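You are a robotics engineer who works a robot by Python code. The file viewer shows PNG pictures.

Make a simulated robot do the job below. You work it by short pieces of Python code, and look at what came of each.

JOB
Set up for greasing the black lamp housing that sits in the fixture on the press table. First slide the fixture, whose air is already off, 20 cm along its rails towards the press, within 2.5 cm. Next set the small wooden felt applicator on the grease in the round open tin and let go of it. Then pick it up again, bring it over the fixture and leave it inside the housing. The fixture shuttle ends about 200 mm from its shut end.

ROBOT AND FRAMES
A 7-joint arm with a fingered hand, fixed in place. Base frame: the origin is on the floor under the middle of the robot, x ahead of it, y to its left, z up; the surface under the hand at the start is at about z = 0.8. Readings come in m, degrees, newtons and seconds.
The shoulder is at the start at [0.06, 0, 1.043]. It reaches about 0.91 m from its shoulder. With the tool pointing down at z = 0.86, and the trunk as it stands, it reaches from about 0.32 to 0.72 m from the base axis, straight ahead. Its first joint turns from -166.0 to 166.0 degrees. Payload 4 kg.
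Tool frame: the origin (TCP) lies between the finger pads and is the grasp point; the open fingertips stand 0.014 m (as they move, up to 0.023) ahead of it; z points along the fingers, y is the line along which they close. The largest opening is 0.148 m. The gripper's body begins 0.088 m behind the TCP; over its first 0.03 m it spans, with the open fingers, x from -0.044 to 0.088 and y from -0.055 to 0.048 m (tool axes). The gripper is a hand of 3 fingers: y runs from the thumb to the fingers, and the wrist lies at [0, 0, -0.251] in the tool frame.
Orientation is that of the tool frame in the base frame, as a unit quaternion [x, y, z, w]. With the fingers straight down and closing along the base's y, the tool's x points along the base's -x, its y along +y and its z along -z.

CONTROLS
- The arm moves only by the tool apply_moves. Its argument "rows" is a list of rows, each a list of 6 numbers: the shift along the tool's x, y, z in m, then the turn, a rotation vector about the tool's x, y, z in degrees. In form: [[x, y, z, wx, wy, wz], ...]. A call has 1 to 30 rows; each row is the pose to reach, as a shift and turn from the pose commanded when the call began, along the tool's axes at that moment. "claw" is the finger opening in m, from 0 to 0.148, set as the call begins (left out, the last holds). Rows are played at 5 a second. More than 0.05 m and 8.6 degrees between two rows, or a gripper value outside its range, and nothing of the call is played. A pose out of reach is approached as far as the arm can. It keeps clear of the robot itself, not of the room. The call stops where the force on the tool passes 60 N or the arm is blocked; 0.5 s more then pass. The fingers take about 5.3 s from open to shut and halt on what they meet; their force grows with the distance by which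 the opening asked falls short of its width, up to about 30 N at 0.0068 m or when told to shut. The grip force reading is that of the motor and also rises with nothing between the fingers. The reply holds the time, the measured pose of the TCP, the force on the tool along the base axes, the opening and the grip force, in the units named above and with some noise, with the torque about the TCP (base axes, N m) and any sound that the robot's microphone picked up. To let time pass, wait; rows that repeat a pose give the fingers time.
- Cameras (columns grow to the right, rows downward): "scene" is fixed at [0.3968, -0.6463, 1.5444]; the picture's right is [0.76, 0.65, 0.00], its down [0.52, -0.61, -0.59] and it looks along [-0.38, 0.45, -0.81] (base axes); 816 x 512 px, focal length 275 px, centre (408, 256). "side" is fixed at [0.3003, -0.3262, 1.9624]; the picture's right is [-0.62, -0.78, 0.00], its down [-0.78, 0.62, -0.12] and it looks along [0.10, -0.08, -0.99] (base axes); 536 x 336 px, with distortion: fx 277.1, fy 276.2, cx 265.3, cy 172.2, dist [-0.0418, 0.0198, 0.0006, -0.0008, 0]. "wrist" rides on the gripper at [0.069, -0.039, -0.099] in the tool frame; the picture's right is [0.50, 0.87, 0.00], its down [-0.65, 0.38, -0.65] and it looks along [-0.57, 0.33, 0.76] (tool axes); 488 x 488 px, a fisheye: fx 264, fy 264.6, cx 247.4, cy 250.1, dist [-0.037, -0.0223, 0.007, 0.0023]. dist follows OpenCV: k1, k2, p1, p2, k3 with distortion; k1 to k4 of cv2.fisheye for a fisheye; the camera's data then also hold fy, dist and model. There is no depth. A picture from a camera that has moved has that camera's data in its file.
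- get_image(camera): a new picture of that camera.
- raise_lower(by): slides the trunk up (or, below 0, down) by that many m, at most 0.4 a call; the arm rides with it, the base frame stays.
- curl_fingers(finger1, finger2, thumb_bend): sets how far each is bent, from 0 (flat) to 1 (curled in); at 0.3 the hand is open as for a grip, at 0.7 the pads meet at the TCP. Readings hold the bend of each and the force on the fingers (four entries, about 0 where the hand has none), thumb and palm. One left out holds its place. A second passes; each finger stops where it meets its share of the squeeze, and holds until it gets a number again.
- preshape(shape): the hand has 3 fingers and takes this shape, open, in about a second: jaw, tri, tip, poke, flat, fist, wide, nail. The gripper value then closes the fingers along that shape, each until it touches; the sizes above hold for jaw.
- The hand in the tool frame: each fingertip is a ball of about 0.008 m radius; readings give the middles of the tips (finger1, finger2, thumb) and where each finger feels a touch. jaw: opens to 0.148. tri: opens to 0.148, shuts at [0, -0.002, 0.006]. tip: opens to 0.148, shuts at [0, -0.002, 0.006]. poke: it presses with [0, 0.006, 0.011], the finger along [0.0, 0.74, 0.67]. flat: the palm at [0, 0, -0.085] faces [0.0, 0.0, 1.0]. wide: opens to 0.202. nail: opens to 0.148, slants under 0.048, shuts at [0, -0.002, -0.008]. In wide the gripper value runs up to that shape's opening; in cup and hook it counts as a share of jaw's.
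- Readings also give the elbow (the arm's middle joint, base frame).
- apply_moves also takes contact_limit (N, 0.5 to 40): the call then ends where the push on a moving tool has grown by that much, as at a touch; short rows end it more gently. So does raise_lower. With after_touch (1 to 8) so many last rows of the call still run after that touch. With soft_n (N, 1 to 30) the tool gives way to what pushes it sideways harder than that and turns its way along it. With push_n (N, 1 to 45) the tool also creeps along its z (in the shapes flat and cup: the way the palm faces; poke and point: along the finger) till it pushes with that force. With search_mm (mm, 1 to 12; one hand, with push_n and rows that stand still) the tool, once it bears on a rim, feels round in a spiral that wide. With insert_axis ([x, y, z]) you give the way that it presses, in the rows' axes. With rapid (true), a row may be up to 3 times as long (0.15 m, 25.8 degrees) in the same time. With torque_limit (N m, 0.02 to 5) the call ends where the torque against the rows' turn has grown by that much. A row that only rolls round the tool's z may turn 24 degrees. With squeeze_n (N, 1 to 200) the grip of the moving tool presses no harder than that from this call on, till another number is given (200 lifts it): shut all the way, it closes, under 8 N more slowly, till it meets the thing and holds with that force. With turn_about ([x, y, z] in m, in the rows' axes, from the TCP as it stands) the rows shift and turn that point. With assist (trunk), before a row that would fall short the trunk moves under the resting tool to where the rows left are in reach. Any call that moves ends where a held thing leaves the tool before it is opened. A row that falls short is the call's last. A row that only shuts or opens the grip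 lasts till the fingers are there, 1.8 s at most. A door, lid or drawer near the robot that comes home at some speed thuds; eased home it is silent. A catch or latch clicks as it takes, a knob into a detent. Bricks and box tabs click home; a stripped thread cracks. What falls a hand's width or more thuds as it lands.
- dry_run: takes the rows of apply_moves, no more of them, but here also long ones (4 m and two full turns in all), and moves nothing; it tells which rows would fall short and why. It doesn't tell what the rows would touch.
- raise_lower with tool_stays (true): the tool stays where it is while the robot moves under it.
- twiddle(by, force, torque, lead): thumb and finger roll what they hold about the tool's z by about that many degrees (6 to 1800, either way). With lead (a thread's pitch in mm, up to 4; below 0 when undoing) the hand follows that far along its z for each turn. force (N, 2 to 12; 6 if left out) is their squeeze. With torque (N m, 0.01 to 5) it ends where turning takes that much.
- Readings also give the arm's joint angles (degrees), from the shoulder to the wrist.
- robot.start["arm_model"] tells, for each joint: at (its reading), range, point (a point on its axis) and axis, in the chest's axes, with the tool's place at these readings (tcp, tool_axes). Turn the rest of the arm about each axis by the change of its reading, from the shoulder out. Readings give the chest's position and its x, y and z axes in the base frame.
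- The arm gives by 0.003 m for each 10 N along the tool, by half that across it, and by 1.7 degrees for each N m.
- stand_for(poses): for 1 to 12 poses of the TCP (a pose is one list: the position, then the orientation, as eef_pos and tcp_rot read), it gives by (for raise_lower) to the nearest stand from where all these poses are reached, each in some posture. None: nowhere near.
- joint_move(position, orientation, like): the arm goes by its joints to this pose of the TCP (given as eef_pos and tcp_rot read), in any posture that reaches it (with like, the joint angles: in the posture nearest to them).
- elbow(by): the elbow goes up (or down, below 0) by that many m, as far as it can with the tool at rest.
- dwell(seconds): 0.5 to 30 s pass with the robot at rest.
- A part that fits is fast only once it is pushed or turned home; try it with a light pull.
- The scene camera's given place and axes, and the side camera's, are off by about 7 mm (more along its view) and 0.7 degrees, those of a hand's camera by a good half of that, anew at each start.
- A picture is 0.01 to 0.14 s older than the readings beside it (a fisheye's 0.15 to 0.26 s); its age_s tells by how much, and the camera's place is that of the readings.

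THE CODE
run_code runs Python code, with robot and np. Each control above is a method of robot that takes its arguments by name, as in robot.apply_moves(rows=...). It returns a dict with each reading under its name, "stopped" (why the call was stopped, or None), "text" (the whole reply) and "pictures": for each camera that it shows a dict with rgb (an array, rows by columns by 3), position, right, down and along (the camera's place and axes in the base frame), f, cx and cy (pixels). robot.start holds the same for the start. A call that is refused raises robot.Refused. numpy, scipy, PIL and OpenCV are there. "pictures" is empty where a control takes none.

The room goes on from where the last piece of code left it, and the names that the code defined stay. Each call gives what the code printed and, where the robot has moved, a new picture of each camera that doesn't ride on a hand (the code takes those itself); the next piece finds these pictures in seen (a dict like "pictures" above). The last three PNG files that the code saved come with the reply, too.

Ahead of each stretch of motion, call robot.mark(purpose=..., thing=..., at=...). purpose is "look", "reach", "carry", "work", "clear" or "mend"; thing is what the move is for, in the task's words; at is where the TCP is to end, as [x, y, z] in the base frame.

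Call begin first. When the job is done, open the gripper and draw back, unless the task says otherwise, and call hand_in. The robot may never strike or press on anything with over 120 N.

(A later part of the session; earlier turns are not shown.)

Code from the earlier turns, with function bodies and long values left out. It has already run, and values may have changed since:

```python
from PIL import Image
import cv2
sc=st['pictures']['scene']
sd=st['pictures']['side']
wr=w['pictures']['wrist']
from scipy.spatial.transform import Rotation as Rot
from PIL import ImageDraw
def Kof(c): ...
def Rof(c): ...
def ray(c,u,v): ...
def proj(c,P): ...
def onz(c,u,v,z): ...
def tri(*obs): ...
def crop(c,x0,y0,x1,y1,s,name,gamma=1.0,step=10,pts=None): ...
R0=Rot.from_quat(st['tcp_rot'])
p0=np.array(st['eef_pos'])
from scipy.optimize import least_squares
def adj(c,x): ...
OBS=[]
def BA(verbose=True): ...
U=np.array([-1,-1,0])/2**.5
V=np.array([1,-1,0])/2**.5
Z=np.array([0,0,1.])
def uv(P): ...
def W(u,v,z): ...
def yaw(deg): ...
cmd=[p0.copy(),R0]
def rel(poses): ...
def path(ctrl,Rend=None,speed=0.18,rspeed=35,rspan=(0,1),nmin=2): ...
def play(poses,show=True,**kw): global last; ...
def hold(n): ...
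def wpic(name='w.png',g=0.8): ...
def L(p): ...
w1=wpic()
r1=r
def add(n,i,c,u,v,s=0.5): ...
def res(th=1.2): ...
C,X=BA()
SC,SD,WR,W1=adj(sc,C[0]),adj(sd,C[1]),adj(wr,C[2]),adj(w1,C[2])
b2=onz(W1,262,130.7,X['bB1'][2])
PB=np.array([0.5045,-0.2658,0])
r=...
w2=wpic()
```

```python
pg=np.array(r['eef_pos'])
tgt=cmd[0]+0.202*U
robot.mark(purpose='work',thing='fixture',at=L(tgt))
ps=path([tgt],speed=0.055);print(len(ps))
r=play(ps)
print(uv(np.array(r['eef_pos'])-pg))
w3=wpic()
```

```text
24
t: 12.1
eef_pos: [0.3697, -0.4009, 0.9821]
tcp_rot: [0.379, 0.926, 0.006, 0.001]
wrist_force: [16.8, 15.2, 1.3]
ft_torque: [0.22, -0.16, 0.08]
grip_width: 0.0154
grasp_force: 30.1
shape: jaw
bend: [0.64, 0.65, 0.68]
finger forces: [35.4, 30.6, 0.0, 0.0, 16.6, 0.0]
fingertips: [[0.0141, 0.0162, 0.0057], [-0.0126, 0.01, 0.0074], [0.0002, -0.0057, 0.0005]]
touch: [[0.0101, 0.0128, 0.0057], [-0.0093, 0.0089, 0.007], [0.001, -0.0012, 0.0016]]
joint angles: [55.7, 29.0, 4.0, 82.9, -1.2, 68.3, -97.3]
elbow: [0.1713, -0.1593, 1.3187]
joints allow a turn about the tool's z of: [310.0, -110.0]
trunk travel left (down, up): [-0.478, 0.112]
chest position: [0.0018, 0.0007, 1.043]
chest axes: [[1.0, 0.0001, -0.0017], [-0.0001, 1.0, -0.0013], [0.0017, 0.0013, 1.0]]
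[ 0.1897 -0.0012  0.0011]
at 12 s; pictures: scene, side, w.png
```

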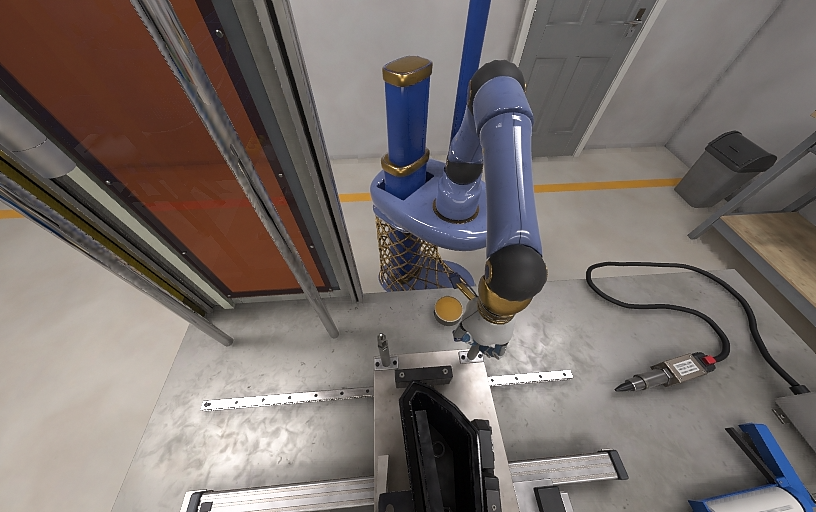

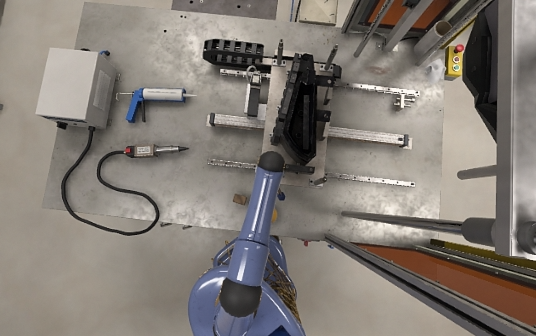

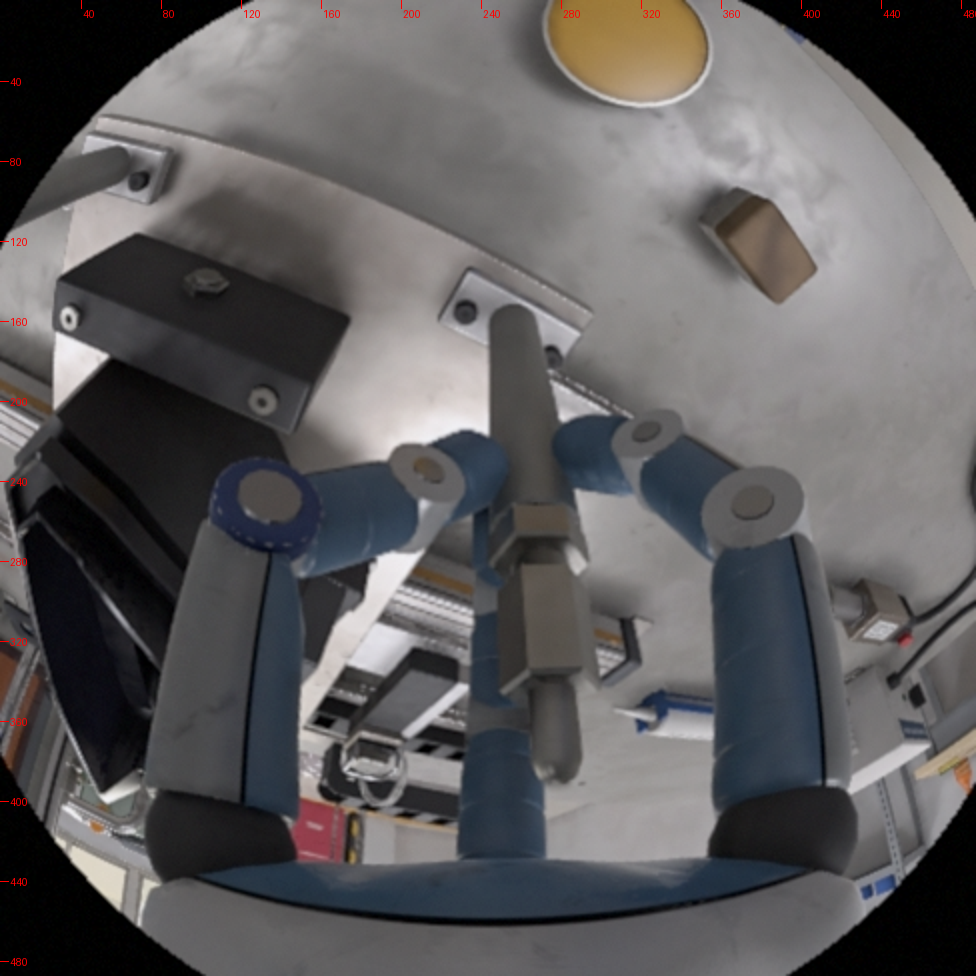

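```python
s3=adj(seen['scene'],C[0]); d3=adj(seen['side'],C[1]); W3=adj(w3,C[2]); W2=adj(w2,C[2])
def dark(c,u,v,r=3):
    g=c['rgb'].astype(float).mean(2);u0,v0=int(round(u)),int(round(v))
    for _ in range(2):
        p=g[v0-r:v0+r+1,u0-r:u0+r+1];w=np.clip((p.min()+np.median(p))/2-p,0,None)
        yy,xx=np.mgrid[v0-r:v0+r+1,u0-r:u0+r+1];u,v=(w*xx).sum()/w.sum(),(w*yy).sum()/w.sum();u0,v0=int(round(u)),int(round(v))
    return u,v
def travel(c,guess):
    for n in('bA1','bA2'):
        a=dark(SC,*proj(SC,X[n])[0]);b=dark(c,*proj(c,X[n]+guess*U)[0])
        print(n,uv(onz(c,*b,X[n][2])-onz(SC,*a,X[n][2])))
travel(s3,0.182)
print(uv(onz(W3,232.3,155.6,X['bB1'][2])-onz(W2,225,151.5,X['bB1'][2])))
crop(s3,360,320,530,512,6,'a.png',0.5)
crop(d3,255,35,350,195,7,'b.png',0.5)
```

```text
bA1 [ 0.1822  0.0009 -0.    ]
bA2 [0.1823 0.0007 0.    ]
[ 0.1822 -0.0005  0.    ]
at 12 s; pictures: a.png, b.png
```

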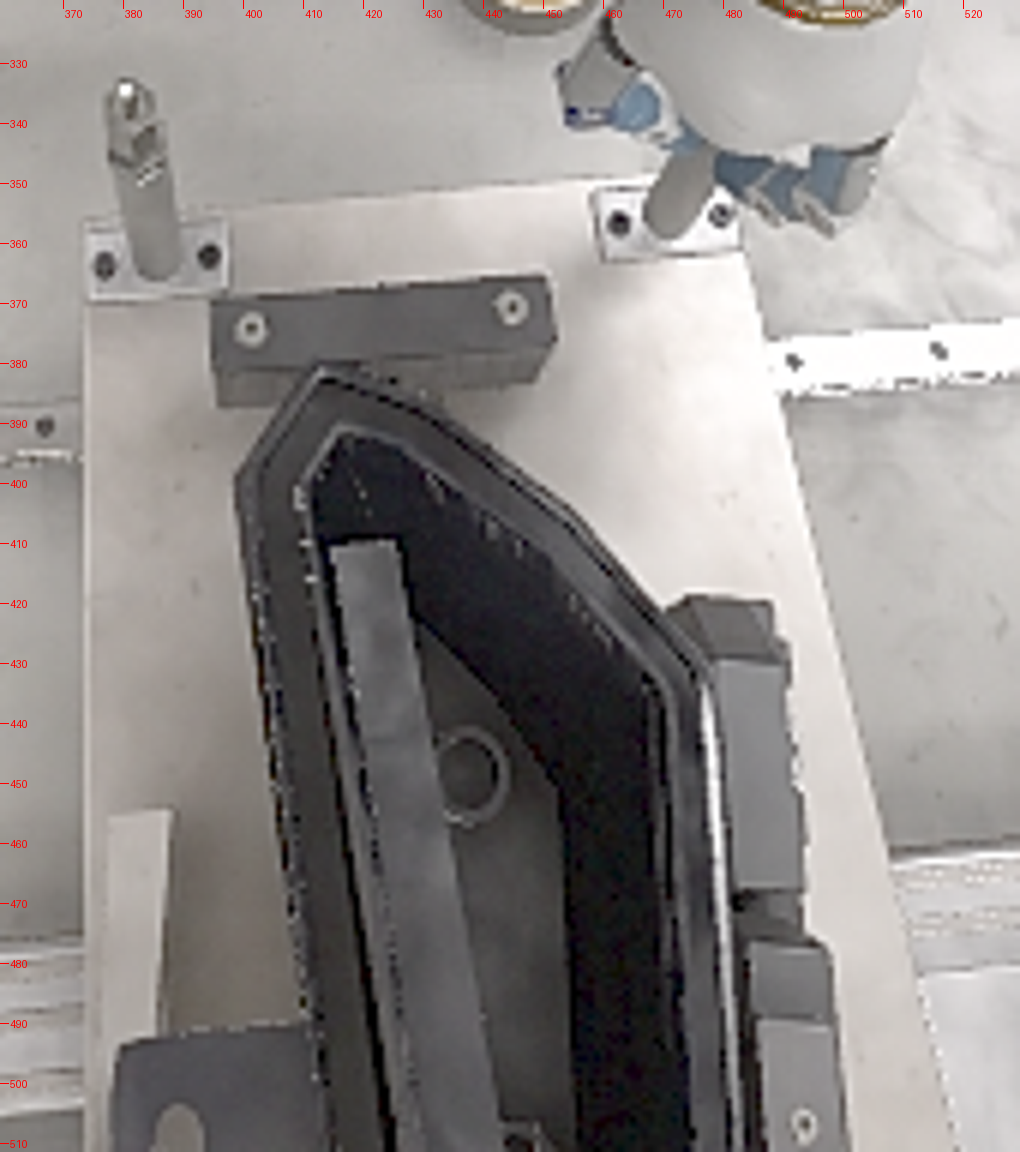

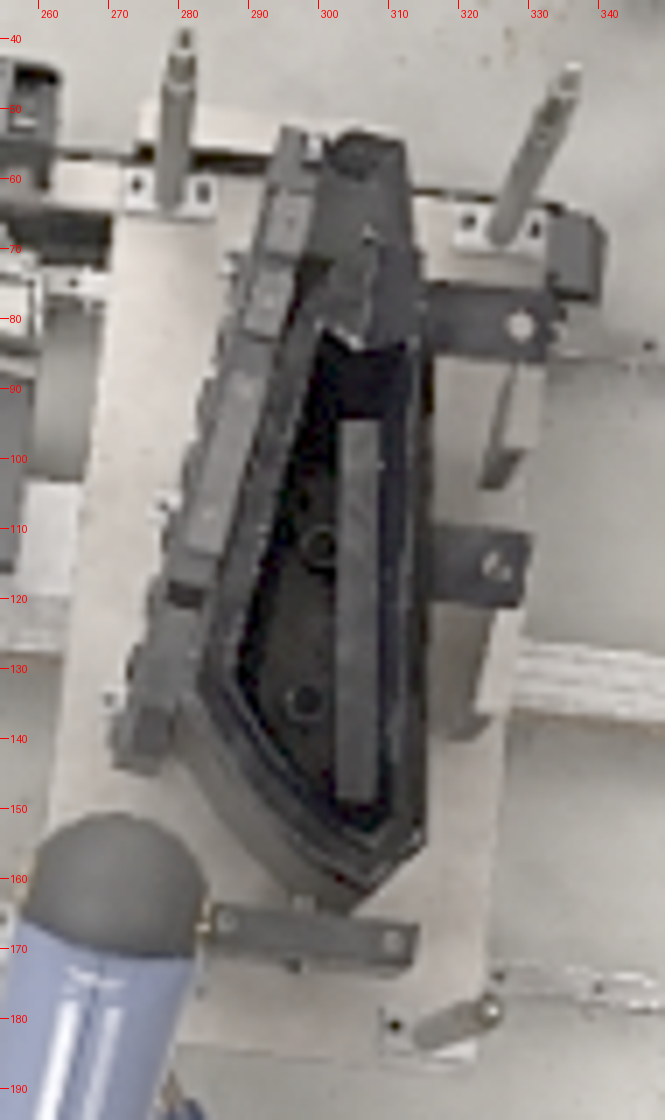

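```python
tgt=cmd[0]+0.018*U
robot.mark(purpose='work',thing='fixture',at=L(tgt))
r=play(path([tgt],speed=0.03))
s4=adj(robot.get_image(camera='scene')['pictures']['scene'],C[0])
travel(s4,0.2)
w4=wpic(); W4=adj(w4,C[2])
crop(w4,260,0,440,190,6,'a.png',0.8)
```

```text
t: 13.4
eef_pos: [0.3577, -0.4129, 0.9834]
tcp_rot: [0.378, 0.926, 0.006, 0.001]
wrist_force: [15.9, 14.4, -0.2]
ft_torque: [0.17, -0.18, 0.03]
grip_width: 0.0154
grasp_force: 29.7
shape: jaw
bend: [0.63, 0.65, 0.68]
finger forces: [35.0, 30.3, 0.1, 0.0, 16.1, 0.0]
fingertips: [[0.0141, 0.0162, 0.0057], [-0.0126, 0.01, 0.0074], [0.0002, -0.0057, 0.0005]]
touch: [[0.0103, 0.013, 0.0054], [-0.0095, 0.0096, 0.0066], [0.0006, -0.0007, 0.0015]]
joint angles: [57.3, 29.5, 3.6, 82.1, -1.0, 68.8, -99.4]
elbow: [0.1673, -0.1616, 1.3159]
joints allow a turn about the tool's z of: [310.0, -80.0]
trunk travel left (down, up): [-0.478, 0.112]
chest position: [0.0019, 0.0006, 1.043]
chest axes: [[1.0, 0.0001, -0.0018], [-0.0001, 1.0, -0.0013], [0.0018, 0.0013, 1.0]]
bA1 [0.1998 0.0008 0.    ]
bA2 [0.1993 0.0008 0.    ]
at 13 s; pictures: scene, side, w.png, a.png
```

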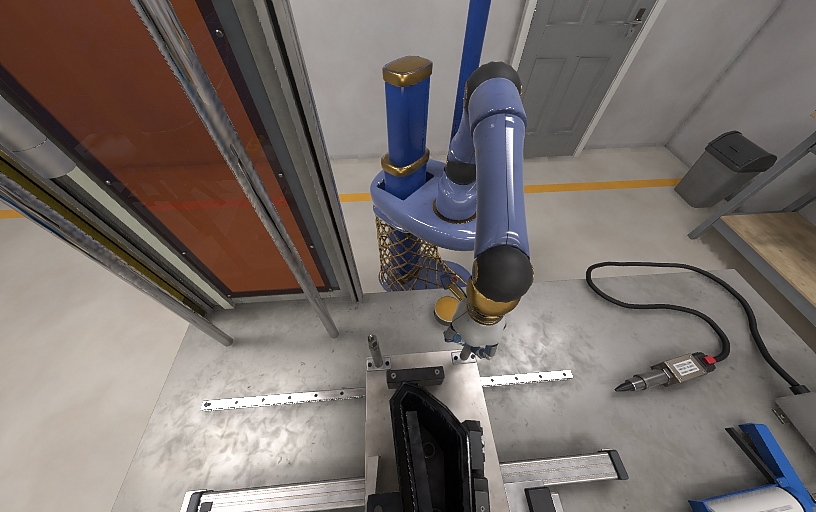

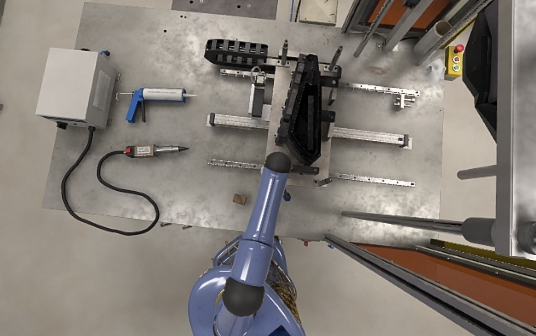

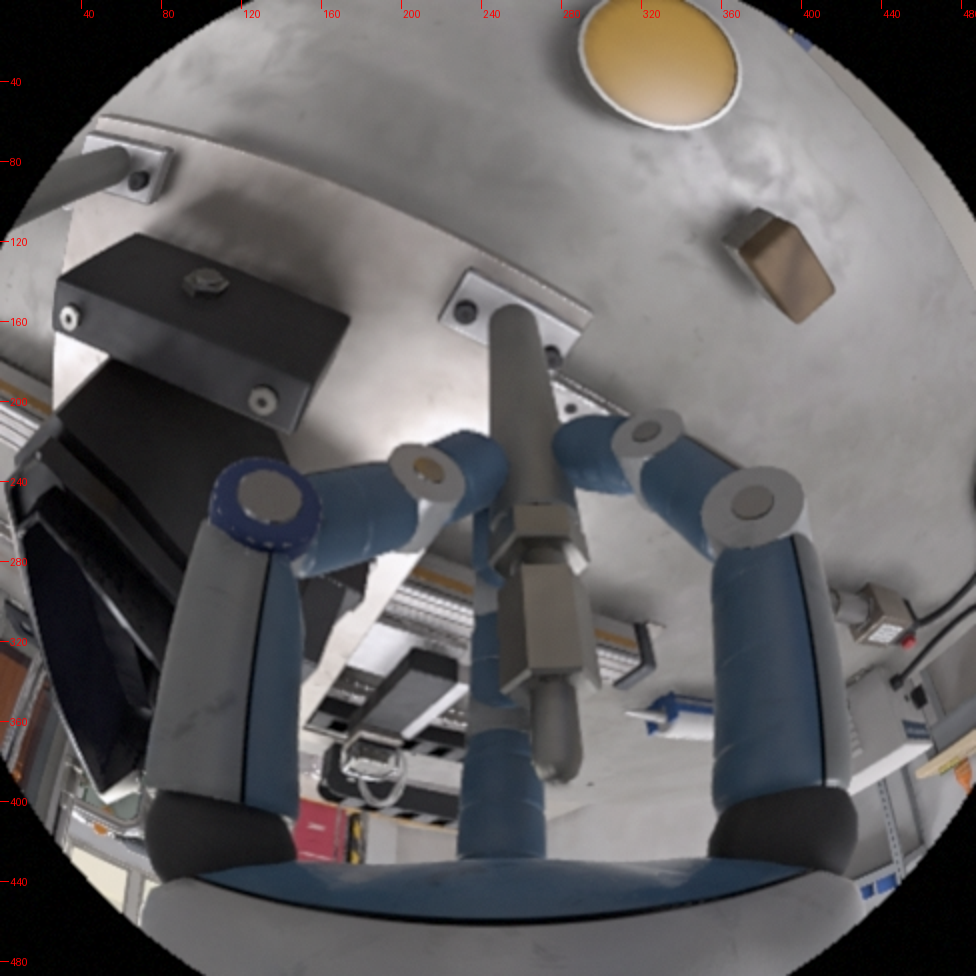

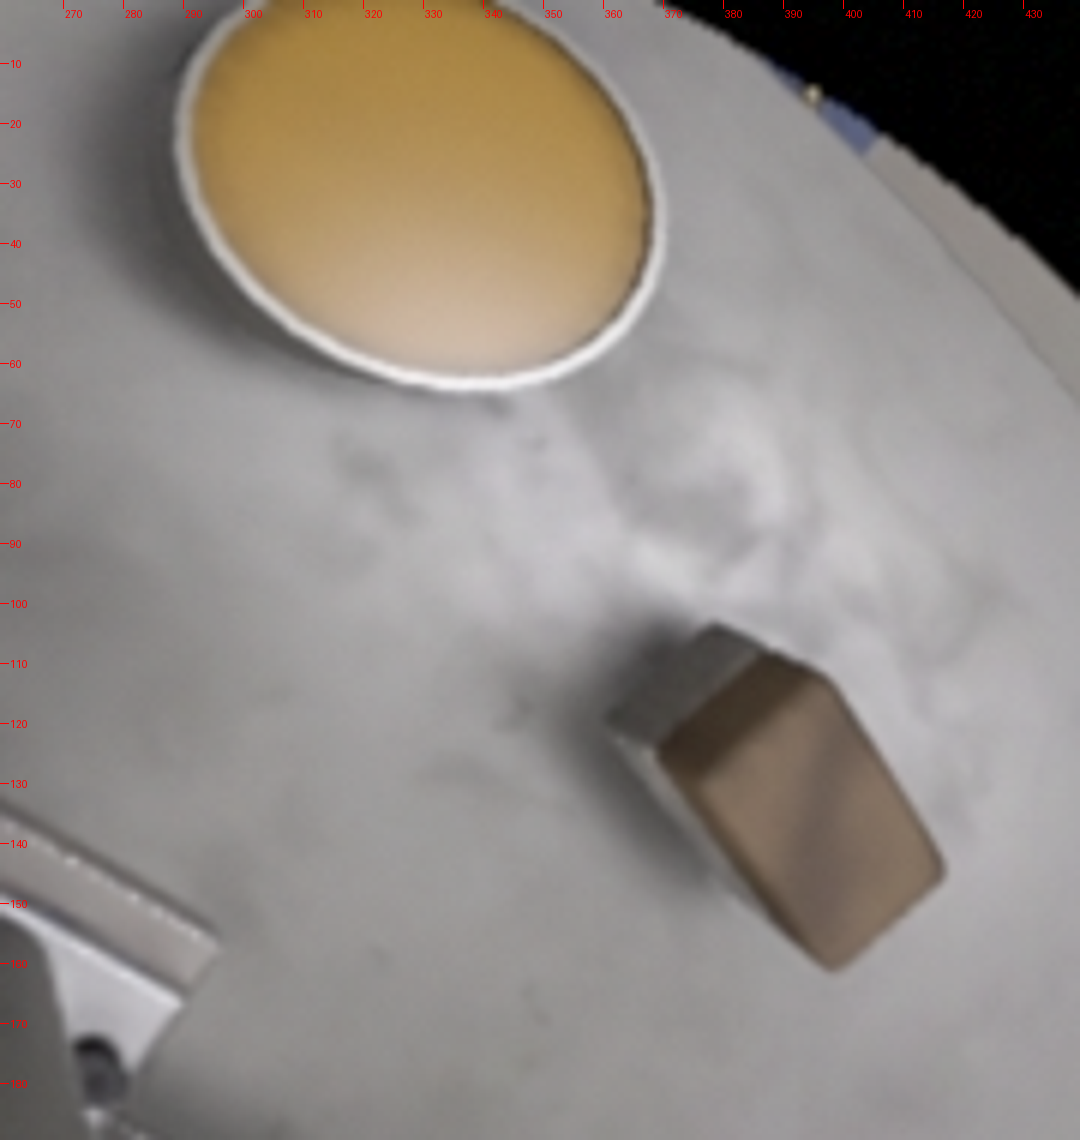

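```python
T=0.1996
def sh(c,t): c=dict(c); c['position']=c['position']+(T-t)*U; return c
S0,D0,S3,D3,V1,V0=sh(SC,0),sh(SD,0),sh(s3,.1822),sh(d3,.1822),sh(W1,0),sh(WR,0)
def t(n,*o): P,e=tri(*o); print(n,uv(P),e); return P
t('h1',(S0,515,381.5),(S3,417,390.7),(V1,90,165.5))
t('h0 outer',(S0,507.5,373.5),(S3,413.5,382.7),(V1,94.5,146))
t('ring',(S0,535,439),(S3,437.5,448.7),(D0,251,129.5),(D3,298.3,134.7))
t('ledge',(S0,521.5,401.5),(S3,425.3,409.5),(D0,253.5,143.3),(D3,302.5,148.5))
t('ledge far',(D0,255.3,89.3),(D3,303,94.5))
t('floor corner',(S3,452.5,451),(D3,292.3,134.5),(D0,244.5,129))
t('rim corner',(S3,471.5,436),(D3,287.5,131),(D0,237,126),(S0,579,424))
t('clamp screw',(S3,493.5,507),(S0,612,494),(D0,235,102.7))
t('block corner',(S3,491,429.5),(S0,589,420))
# average frames for a cleaner dark picture
def avg(cam,i,n=8):
    cs=[robot.get_image(camera=cam)['pictures'][cam] for _ in range(n)]
    c=adj(cs[0],C[i]); c['rgb']=np.mean([x['rgb'] for x in cs],0); return c
s4=avg('scene',0); d4=avg('side',1)
def ortho(c,z,u0,u1,v0,v1,name,g=0.45,s=3000):
    us=np.arange(u1,u0,-1/s);vs=np.arange(v0,v1,1/s)
    uu,vv=np.meshgrid(us,vs);P=uu.reshape(-1,1)*U+vv.reshape(-1,1)*V+z*Z
    p=proj(c,P).astype(np.float32)
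    im=cv2.remap(c['rgb'].astype(np.float32),p[:,0].reshape(uu.shape),p[:,1].reshape(uu.shape),cv2.INTER_CUBIC)
    I=Image.fromarray((np.clip(im/255,0,1)**g*255).astype(np.uint8));D=ImageDraw.Draw(I)
    for a in np.arange(np.ceil(u0*50)/50,u1,.02):
        D.text(((u1-a)*s,2),'%.2f'%a,fill=(255,0,0))
        for b in np.arange(np.ceil(v0*50)/50,v1,.02):
            D.text((2,(b-v0)*s),'%.2f'%b,fill=(255,0,0)); x,y=(u1-a)*s,(b-v0)*s; D.ellipse([x-1,y-1,x+1,y+1],fill=(255,0,0))
    I.save(name)
ortho(s4,0.99,0.02,0.24,0.58,0.9,'a.png');ortho(d4,0.99,0.02,0.24,0.58,0.94,'b.png');ortho(s4,0.90,0.02,0.24,0.58,0.9,'c.png')
```

```text
h1 [0.1689 0.6304 0.9874] [array([0.2, 0.5]), array([-0.3, -0.5]), array([0.2, 0.2])]
h0 outer [0.1741 0.6137 0.9759] [array([0.4, 0.7]), array([-0.6, -0.8]), array([0.4, 0.2])]
ring [0.1371 0.7177 0.9216] [array([0.2, 0.3]), array([ 0.1, -0.3]), array([ 0.3, -0.1]), array([-0.1,  0.1])]
ledge [0.1547 0.6582 0.9539] [array([-0.1, -0.2]), array([-0.1,  0.1]), array([ 0.1, -0.2]), array([-0.2,  0.2])]
ledge far [0.1362 0.8659 0.9591] [array([ 0. , -0.1]), array([-0. ,  0.1])]
floor corner [0.1115 0.7207 0.9102] [array([-1.4, -1.7]), array([-0.9, -0.5]), array([ 0.5, -0.3])]
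rim corner [0.0895 0.7051 1.0015] [array([-1.4, -1.5]), array([-0.2,  0.1]), array([-0.4, -0.6]), array([-0.3,  0.6])]
clamp screw [0.0701 0.7954 0.9835] [array([ 0. , -0.5]), array([-0.2,  0.1]), array([-0. , -0.1])]
block corner [0.0407 0.6976 0.9515] [array([-0.1, -0.3]), array([0.1, 0.3])]
at 13 s; pictures: a.png, b.png, c.png
```

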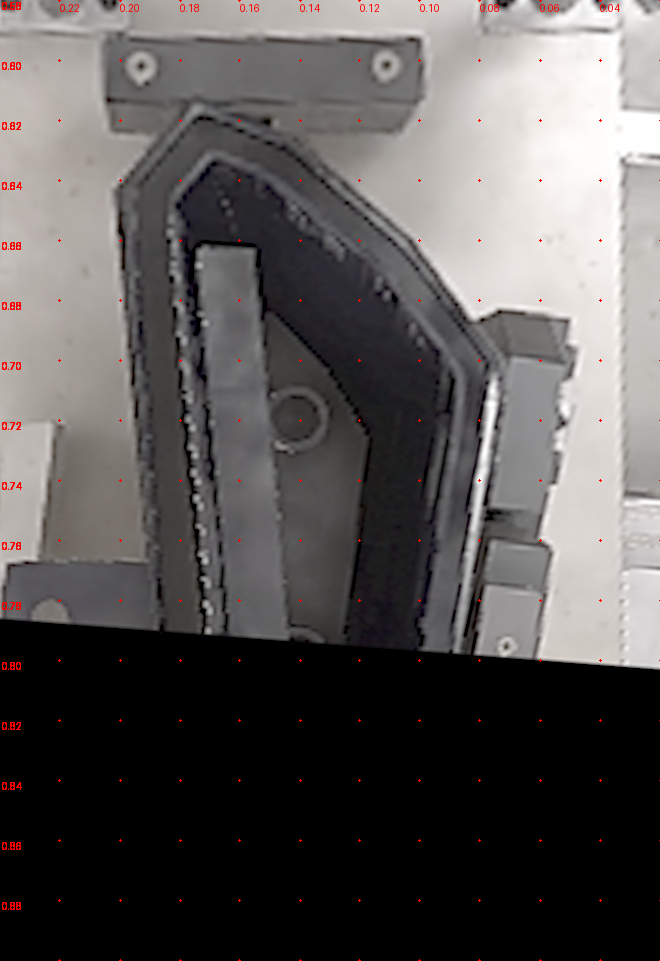

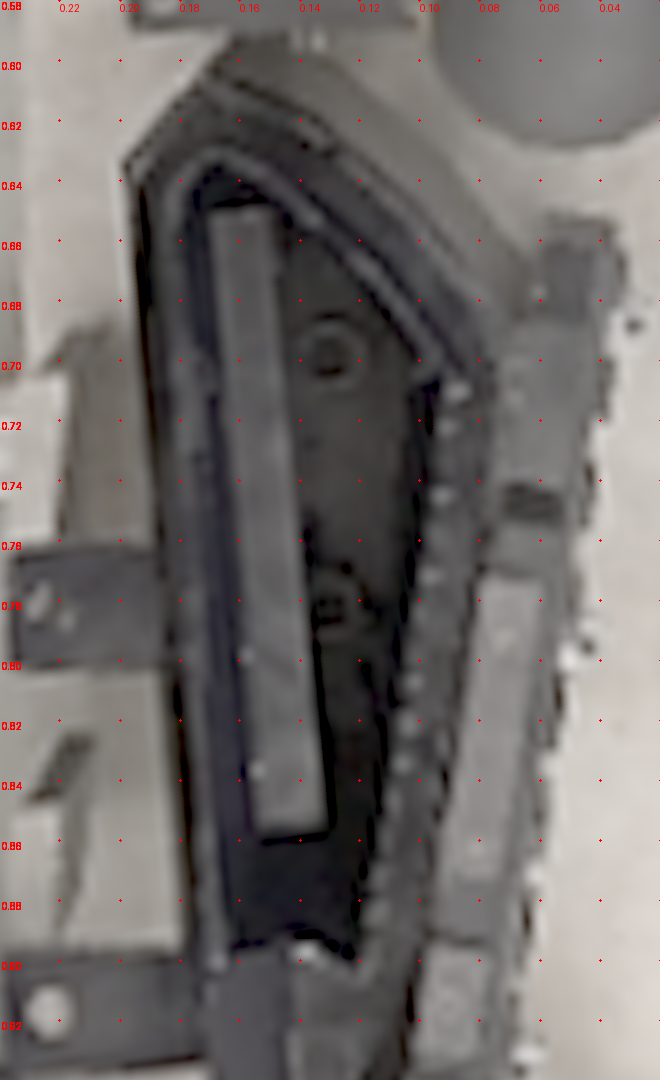

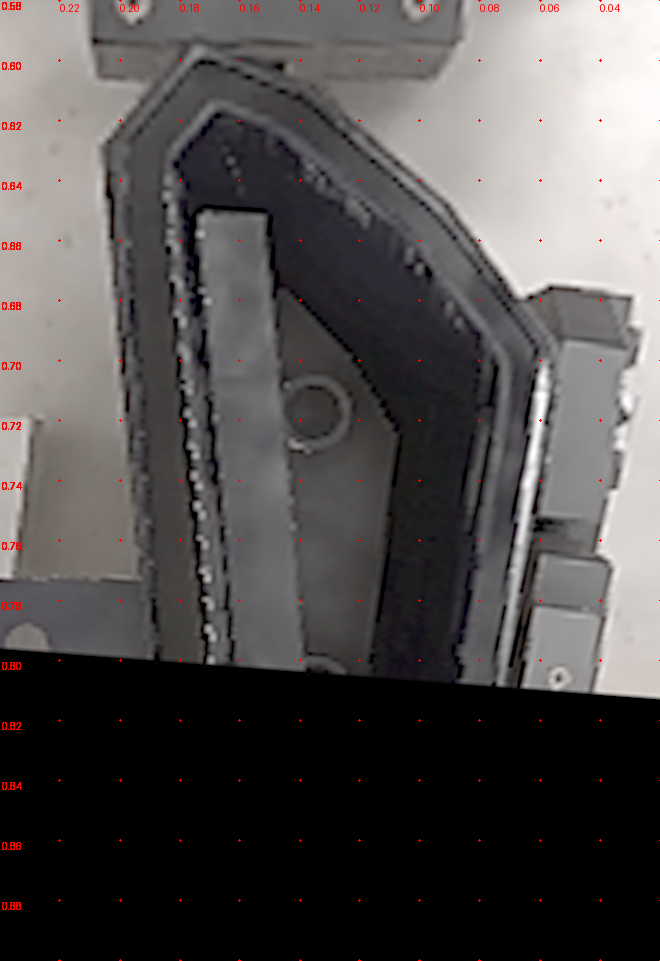

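```python
def line3(c1,a,b,c2,pts):
    n=np.cross(ray(c1,*a),ray(c1,*b))
    out=[]
    for p in pts:
        d=ray(c2,*p); out.append(uv(c2['position']+d*((c1['position']-c2['position'])@n)/(d@n)))
    return np.array(out)
print('left inner',line3(S0,(511,391),(563.3,510),S3,[(409.5,400),(418.8,455),(428,510)]))
print('ledge edge',line3(S0,(521.5,401.5),(531,430),S3,[(425.3,409.5),(429.5,432)]))
def intool(c,r_,u,v,x=0.011):
    R=Rot.from_quat(r_['tcp_rot']);o=R.inv().apply(c['position']-r_['eef_pos']);d=R.inv().apply(ray(c,u,v));return o+d*(x-o[0])/d[0]
for nm,pp in[('open',[(79,176),(63.5,237.5),(108,420)]),('.06',[(152.5,205.7),(79,238.5),(110,420)]),('.0155',[(201,226),(125,245),(110,420)])]:
    print(nm,[intool(W1,r1,*p,x) for p,x in zip(pp,(0.010,0.012,0.011))])
crop(S0,480,360,630,512,7,'a.png',0.45)
crop(s4,385,370,500,512,7,'b.png',0.45)
# applicator bottom and tin
print('bottom',t('b4',(W4,360,120),(WR,232,194.7),(SC,484,330)),t('b1',(W4,379,103),(WR,245,194)))
print('top',t('a2',(W4,418,145),(W1,252.8,33.5)),t('a3',(W4,398,162),(W1,236,51)),t('a1',(W4,397.5,112),(W1,224,14.5)),t('a4',(W4,375.5,131),(W1,207.3,31.3)))
rim=[(290,22),(296,40),(311,55),(338,63.5),(358,58),(369.3,38),(362,15),(293,6)]
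for z in(0.822,0.827,0.832):
    P=np.array([onz(W4,*p,z) for p in rim])[:,:2];s=np.linalg.lstsq(np.c_[2*P,np.ones(len(P))],(P**2).sum(1),rcond=None)[0];print(z,s[:2],np.sqrt(s[2]+s[:2]@s[:2]))
```

```text
left inner [[0.1833 0.6465 0.994 ]
 [0.1754 0.7257 1.01  ]
 [0.1694 0.7875 1.0229]]
ledge edge [[0.1546 0.658  0.9533]
 [0.1507 0.6932 0.948 ]]
open [array([ 0.01  , -0.0761, -0.0231]), array([ 0.012 , -0.0636, -0.0536]), array([ 0.011 , -0.0374, -0.0925])]
.06 [array([ 0.01  , -0.0447, -0.0218]), array([ 0.012 , -0.0594, -0.0515]), array([ 0.011 , -0.037 , -0.0923])]
.0155 [array([ 0.01  , -0.0254, -0.0212]), array([ 0.012 , -0.0464, -0.0466]), array([ 0.011 , -0.037 , -0.0923])]
b4 [-0.0567  0.4585  0.8026] [array([-1. ,  0.3]), array([0.3, 0.1]), array([ 0.1, -0.3])]
b1 [-0.0593  0.4258  0.8098] [array([-0.1, -0.1]), array([0., 0.])]
bottom [ 0.3643 -0.2841  0.8026] [ 0.3431 -0.2592  0.8098]
a2 [-0.1099  0.4345  0.8449] [array([-0.6,  0.8]), array([ 0.4, -0.7])]
a3 [-0.1047  0.4678  0.8429] [array([-1.1,  1.3]), array([ 0.7, -1.2])]
a1 [-0.0625  0.4262  0.8469] [array([-0.4,  0.6]), array([ 0.3, -0.5])]
a4 [-0.0566  0.4591  0.8462] [array([-0.4,  0.5]), array([ 0.2, -0.4])]
top [ 0.385  -0.2296  0.8449] [ 0.4049 -0.2567  0.8429] [ 0.3455 -0.2572  0.8469] [ 0.3646 -0.2846  0.8462]
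0.822 [ 0.2535 -0.3025] 0.040699934654486916
0.827 [ 0.254  -0.3042] 0.0399111257736122
0.832 [ 0.2546 -0.306 ] 0.039122316892737485
at 13 s; pictures: a.png, b.png
```

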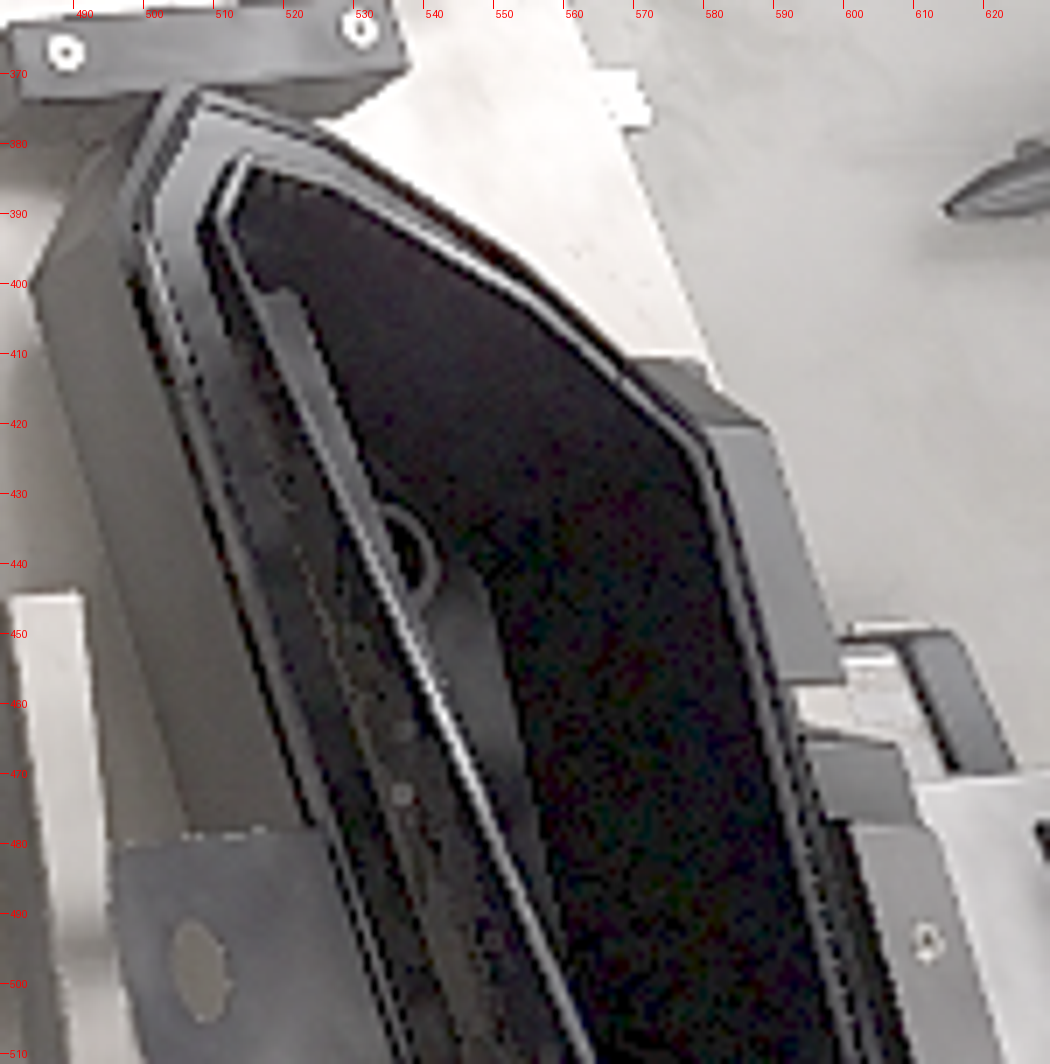

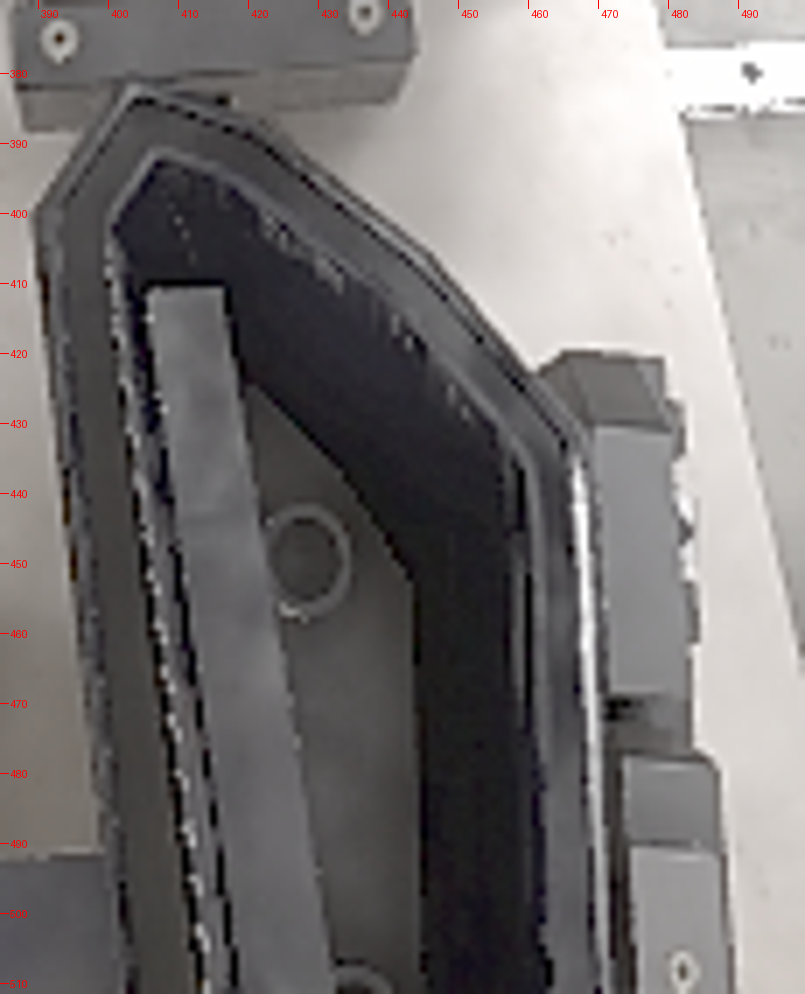

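```python
for nm,a,b in[('distal',(360.2,173),(79,176)),('mid',(364.7,146),(63.5,237.5))]:
    f=lambda x:np.r_[proj(SC,p0+R0.apply([-x[0],x[1],x[2]]))[0]-a,proj(WR,p0+R0.apply(x))[0]-b]
    s=least_squares(f,[.01,-.07,-.03]);print(nm,s.x,s.fun)
for nm,p in[('tip',(448.5,165.5)),('distal',(447.5,154.7)),('mid',(442,133))]:
    er=np.array([-.866,.5,0]);n=np.array([-.5,-.866,0])
    o=R0.inv().apply(SC['position']-p0);d=R0.inv().apply(ray(SC,*p));w_=0 if nm=='tip' else .009
    P=o+d*(w_-o@n)/(d@n);print(nm,P@er,P[2])
print('right inner',line3(S0,(579,425),(600.5,510),s4,[(460,438),(461,470),(462.5,508)]))
print('floor edge',line3(S0,(548.5,443),(560,495),s4,[(443.3,453),(444.3,480),(445.3,508)]))
print('diag',line3(S0,(526,385.5),(555,402),s4,[(419,395),(440,413)]))
ledge=[uv(onz(s4,*p,0.954)) for p in[(416.3,410.5),(432.3,510),(405.3,410.5),(418.3,510)]];print(np.array(ledge))
```

```text
distal [ 0.0078 -0.0787 -0.018 ] [-1.1851 -1.1341  0.3072 -0.3981]
mid [ 0.0101 -0.0655 -0.0508] [-0.2384 -0.3774  0.0528 -0.098 ]
tip 0.08249581610941205 0.006135797632399631
distal 0.07905094518968861 -0.017403726682038934
mid 0.0679392733936951 -0.04848810962268732
right inner [[0.0891 0.7085 1.0002]
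 [0.0952 0.749  1.0001]
 [0.1011 0.7918 0.9989]]
floor edge [[0.109  0.7251 0.908 ]
 [0.1131 0.7636 0.9071]
 [0.117  0.8001 0.9065]]
diag [[0.1479 0.6379 0.9831]
 [0.1171 0.672  1.0088]]
[[0.154  0.6584 0.954 ]
 [0.142  0.7956 0.954 ]
 [0.1743 0.6569 0.954 ]
 [0.1637 0.7939 0.954 ]]
at 13 s; pictures: none, as the robot has not moved
```

```python
def fchain(rr,ang):
    rs_=[.008,.0143,.038,.082]
    d=(np.interp(rr,rs_,[.0195,.025,.045,.079]),np.interp(rr,rs_,[-.0155,-.016,-.017,-.0175]))
    m=(np.interp(rr,rs_,[.043,.047,.061,.067]),np.interp(rr,rs_,[-.042,-.043,-.048,-.050]))
    J=np.array([(rr,.006,.008),(*d,.0105),(*m,.012),(.037,-.0925,.012)])
    S=np.concatenate([np.linspace(J[i],J[i+1],9) for i in range(3)])
    return np.c_[S[:,0]*np.cos(ang),S[:,0]*np.sin(ang),S[:,1]],S[:,2]
def hand(r1_,r2_,rt):
    a=[fchain(r1_,np.radians(30)),fchain(r2_,np.radians(150)),fchain(rt,np.radians(-90))]
    return np.concatenate([x[0] for x in a]),np.concatenate([x[1] for x in a])
top=np.array([(.163,.87,1.035),(.168,.7875,1.023),(.174,.7257,1.01),(.182,.6465,.994),(.169,.632,.987),(.149,.640,.99),(.116,.672,1.003),(.0905,.706,1.002),(.0965,.749,1.003),(.1025,.792,1.005),(.115,.87,1.01)])
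bot=np.array([(.155,.87,.907),(.160,.79,.907),(.165,.726,.907),(.172,.675,.907),(.163,.665,.907),(.148,.675,.907),(.125,.698,.907),(.109,.725,.907),(.113,.763,.907),(.117,.80,.907),(.125,.87,.907)])
def quad(a,b,c,d,n=45):
    s=np.linspace(0,1,n)[:,None,None];t_=np.linspace(0,1,n)[None,:,None]
    return ((a*(1-s)+b*s)*(1-t_)+(d*(1-s)+c*s)*t_).reshape(-1,3)
wall=np.concatenate([quad(top[i],top[i+1],bot[i+1],bot[i]) for i in range(len(top)-1)])
l=np.array(ledge);dz=np.array([0,0,.047])
led=np.concatenate([quad(l[0],l[1],l[3],l[2],70),quad(l[0],l[1],l[1]-dz,l[0]-dz,70)])
from scipy.spatial import cKDTree
M=np.stack([U,V,Z]);tree=cKDTree(np.concatenate([wall,led])@M)
def boxpts(yc,ztop=-0.001):
    g=np.array([(x,y,z) for x in np.linspace(-1,1,9) for y in np.linspace(-1,1,11) for z in np.linspace(0,1,9) if abs(x)==1 or abs(y)==1 or z==1])
    return g*[.0168,.0243,.043]+[0,yc,ztop]
def clear(p,R,H,B):
    return (tree.query(R.apply(H[0])+p)[0]-H[1]).min(),tree.query(R.apply(B)+p)[0].min()
for nm,H,yc in[('A',hand(.031,.031,.031),.0035),('B',hand(.010,.010,.064),-.027)]:
  B=boxpts(yc)
  for y0 in(45,-135):
    out=[]
    for dy in(-5,0,5):
     for roll in(-5,0,5):
      R=Rot.from_rotvec(V*np.radians(roll))*yaw(y0+dy)
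      for u_ in np.arange(.123,.136,.002):
       for v_ in np.arange(.70,.77,.01):
        for z_ in np.arange(1.03,.94,-.002):
            p=W(u_,v_,z_)-R.apply([0,yc,0]);a,b=clear(p,R,H,B)
            if a<.002 or b<.0018:break
        out.append((z_+.002-.042,u_,v_,dy,roll,a,b))
    out.sort();print(nm,y0);print(np.array(out[:5]));print(np.array([o for o in out if o[4]==0][:3]))
```

```text
A 45
[[ 0.958   0.135   0.72   -5.      0.      0.0013  0.002 ]
 [ 0.96    0.133   0.72   -5.      0.      0.0017  0.0024]
 [ 0.96    0.135   0.72   -5.     -5.      0.0013  0.005 ]
 [ 0.962   0.129   0.73    5.      5.      0.0012  0.0032]
 [ 0.962   0.131   0.73    5.      0.      0.0015  0.006 ]]
[[ 0.958   0.135   0.72   -5.      0.      0.0013  0.002 ]
 [ 0.96    0.133   0.72   -5.      0.      0.0017  0.0024]
 [ 0.962   0.131   0.73    5.      0.      0.0015  0.006 ]]
A -135
[[ 0.966   0.133   0.71    0.     -5.      0.0019  0.0019]
 [ 0.966   0.133   0.71    5.     -5.      0.0013  0.0028]
 [ 0.966   0.135   0.71    5.     -5.      0.0017  0.0041]
 [ 0.968   0.131   0.72   -5.      0.      0.0015  0.0027]
 [ 0.968   0.133   0.71   -5.     -5.      0.0029  0.0015]]
[[ 0.968   0.131   0.72   -5.      0.      0.0015  0.0027]
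 [ 0.97    0.131   0.72    0.      0.      0.0016  0.004 ]
 [ 0.97    0.133   0.72    5.      0.      0.0018  0.0065]]
B 45
[[ 0.946   0.129   0.74    0.      5.      0.0017  0.0017]
 [ 0.946   0.131   0.74    5.      5.      0.0019  0.0018]
 [ 0.948   0.127   0.74   -5.      5.      0.0009  0.0018]
 [ 0.95    0.127   0.74    5.      0.      0.0021  0.0017]
 [ 0.95    0.129   0.73    5.      5.      0.0006  0.0017]]
[[0.95   0.127  0.74   5.     0.     0.0021 0.0017]
 [0.952  0.125  0.74   0.     0.     0.001  0.0019]
 [0.954  0.129  0.73   5.     0.     0.0015 0.0019]]
B -135
[[ 0.956   0.127   0.73   -5.     -5.      0.0019  0.0017]
 [ 0.956   0.127   0.73    0.      0.      0.0017  0.0019]
 [ 0.956   0.127   0.74   -5.     -5.      0.0006  0.0015]
 [ 0.956   0.129   0.72    0.     -5.      0.0021  0.0016]
 [ 0.956   0.129   0.73   -5.     -5.      0.0024  0.0014]]
[[0.956  0.127  0.73   0.     0.     0.0017 0.0019]
 [0.956  0.131  0.72   5.     0.     0.0037 0.0007]
 [0.956  0.131  0.73   5.     0.     0.0016 0.0001]]
at 13 s; pictures: none, as the robot has not moved
```

```python
k1=t('blk near',(S0,588.7,420),(s4,480.2,430.3));k2=t('blk far',(S0,599.7,456.7),(s4,483,468.3))
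k3=t('blk2 near',(S0,608,465.5),(s4,486.5,477.5));k4=t('blk3 near',(S0,612.5,477.7),(s4,487,490))
print('outer flange',line3(S0,(581,423),(603.5,510),s4,[(468,436),(470,470),(472,508)]))
k1u,k2u,k3u,k4u=[uv(k) for k in(k1,k2,k3,k4)]
e=np.array([.04,0,0]);dn=np.array([0,0,.08]);k5u=k4u+[.012,.09,.01]
ext=np.concatenate([quad(k1u,k2u,k2u+e,k1u+e),quad(k1u,k2u,k2u-dn,k1u-dn),quad(k3u,k4u,k4u+e*.7,k3u+e*.7),quad(k3u,k4u,k4u-dn,k3u-dn),quad(k3u,k3u+e*.7,k3u+e*.7-dn,k3u-dn),quad(k4u,k5u,k5u+e*.7,k4u+e*.7),quad(k4u,k5u,k5u-dn,k4u-dn),
  quad(np.array([.072,.70,1.0]),np.array([.085,.80,1.0]),top[9],top[7])])
tree=cKDTree(np.concatenate([wall,led,ext])@M)
en=np.array([.866,-.5,0]);ec=np.array([.5,.866,0])  # chord normal, chord (tool)
g=boxpts(0,-0.0015);B=g[:,[0]]*en+g[:,[1]]*ec+g[:,[2]]*Z+0.0183*en
for th in(12,15,18):
  for v_ in(.72,.73,.74,.75,.76):
    for u_ in(.128,.130):
        R=yaw(th);p=W(u_,v_,.950)-R.apply(.0183*en)
        o=[(tree.query(R.apply(P)+p)[0]-rr).min() for P,rr in(fchain(.045,np.radians(30)),fchain(.082,np.radians(150)),fchain(.045,np.radians(-90)))]
        print(th,v_,u_,np.array(o),tree.query(R.apply(B)+p)[0].min().round(4))
A=np.array([.3752,-.2574,0]);TIN=np.array([.2555,-.3065,0])
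def tcp(c,th,z): return np.array([c[0],c[1],z])-yaw(th).apply(.0183*en)
HO=W(.129,.74,0)
print(robot.dry_run(rows=rel([(PB+T*U+Z*1.1,yaw(-45)),(tcp(A,-85.7,.95),yaw(-85.7)),(tcp(A,-85.7,.843),yaw(-85.7)),(tcp(TIN,-55,.90),yaw(-55)),(tcp(TIN,-55,.865),yaw(-55)),(tcp(TIN,-40,1.13),yaw(-40)),(tcp(HO,15,1.1),yaw(15)),(tcp(HO,15,.95),yaw(15))]))['text'])
crop(s4,450,405,520,512,10,'a.png',0.7);crop(d4,255,95,325,165,14,'b.png',0.6);crop(w1,120,170,260,310,7,'c.png',0.7)
```

```text
blk near [0.0439 0.6977 0.9563] [array([0.1, 0.2]), array([-0. , -0.2])]
blk far [0.0525 0.7507 0.96  ] [array([0. , 0.1]), array([-0. , -0.1])]
blk2 near [0.0528 0.7622 0.9742] [array([-0., -0.]), array([-0. ,  0.1])]
blk3 near [0.0571 0.7768 0.9803] [array([-0.1, -0.2]), array([0. , 0.2])]
outer flange [[0.0708 0.7057 0.9751]
 [0.0767 0.751  0.9732]
 [0.0831 0.7959 0.9724]]
12 0.72 0.128 [-0.0064  0.0085  0.0002] 0.0002
12 0.72 0.13 [-0.0051  0.0066 -0.0018] 0.0003
12 0.73 0.128 [ 0.      0.01   -0.0007] 0.0004
12 0.73 0.13 [ 0.0014  0.008  -0.0026] 0.0004
12 0.74 0.128 [ 0.006   0.0113 -0.0015] 0.0002
12 0.74 0.13 [ 0.0076  0.0094 -0.0035] 0.0004
12 0.75 0.128 [ 0.0089  0.0087 -0.0024] 0.0004
12 0.75 0.13 [ 0.007   0.0069 -0.0043] 0.0001
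12 0.76 0.128 [ 0.0081  0.0075 -0.0008] 0.0001
12 0.76 0.13 [ 0.0061  0.0056 -0.0022] 0.0003
15 0.72 0.128 [-0.005   0.0079  0.0023] 0.0005
15 0.72 0.13 [-0.0037  0.006   0.0003] 0.0003
15 0.73 0.128 [0.0015 0.0094 0.0014] 0.0004
15 0.73 0.13 [ 0.0029  0.0074 -0.0006] 0.0002
15 0.74 0.128 [0.0076 0.0108 0.0005] 0.0005
15 0.74 0.13 [ 0.0057  0.0088 -0.0014] 0.0001
15 0.75 0.128 [ 0.0068  0.0111 -0.0003] 0.0003
15 0.75 0.13 [ 0.0048  0.0095 -0.0023] 0.0004
15 0.76 0.128 [0.0059 0.0075 0.0011] 0.0003
15 0.76 0.13 [ 0.004   0.0056 -0.0005] 0.0004
18 0.72 0.128 [-0.0035  0.0071  0.0044] 0.0004
18 0.72 0.13 [-0.0021  0.0052  0.0024] 0.0004
18 0.73 0.128 [0.0031 0.0085 0.0035] 0.0005
18 0.73 0.13 [0.0044 0.0066 0.0016] 0.0005
18 0.74 0.128 [0.0055 0.0099 0.0027] 0.0005
18 0.74 0.13 [0.0035 0.008  0.0007] 0.0002
18 0.75 0.128 [0.0047 0.0113 0.0018] 0.0003
18 0.75 0.13 [ 0.0027  0.0094 -0.0001] 0.0005
18 0.76 0.128 [0.0038 0.0086 0.003 ] 0.0001
18 0.76 0.13 [0.0018 0.0068 0.0013] 0.0002
would fall short: row 7, 8 (row 7: the arm is stretched; short by 0.136 m and 22.0 degrees; no clear posture reaches the last pose from here; it does with the tool turned by [-29.0, -8.0, 0.0] degrees about the base axes; with assist the robot looks for a place from which the rows are in reach)
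fingertips at the last pose, as now bent (base frame): [[0.428, -0.59, 0.944], [0.455, -0.589, 0.943], [0.447, -0.608, 0.949]]
at 13 s; pictures: scene, side, a.png, b.png, c.png
```

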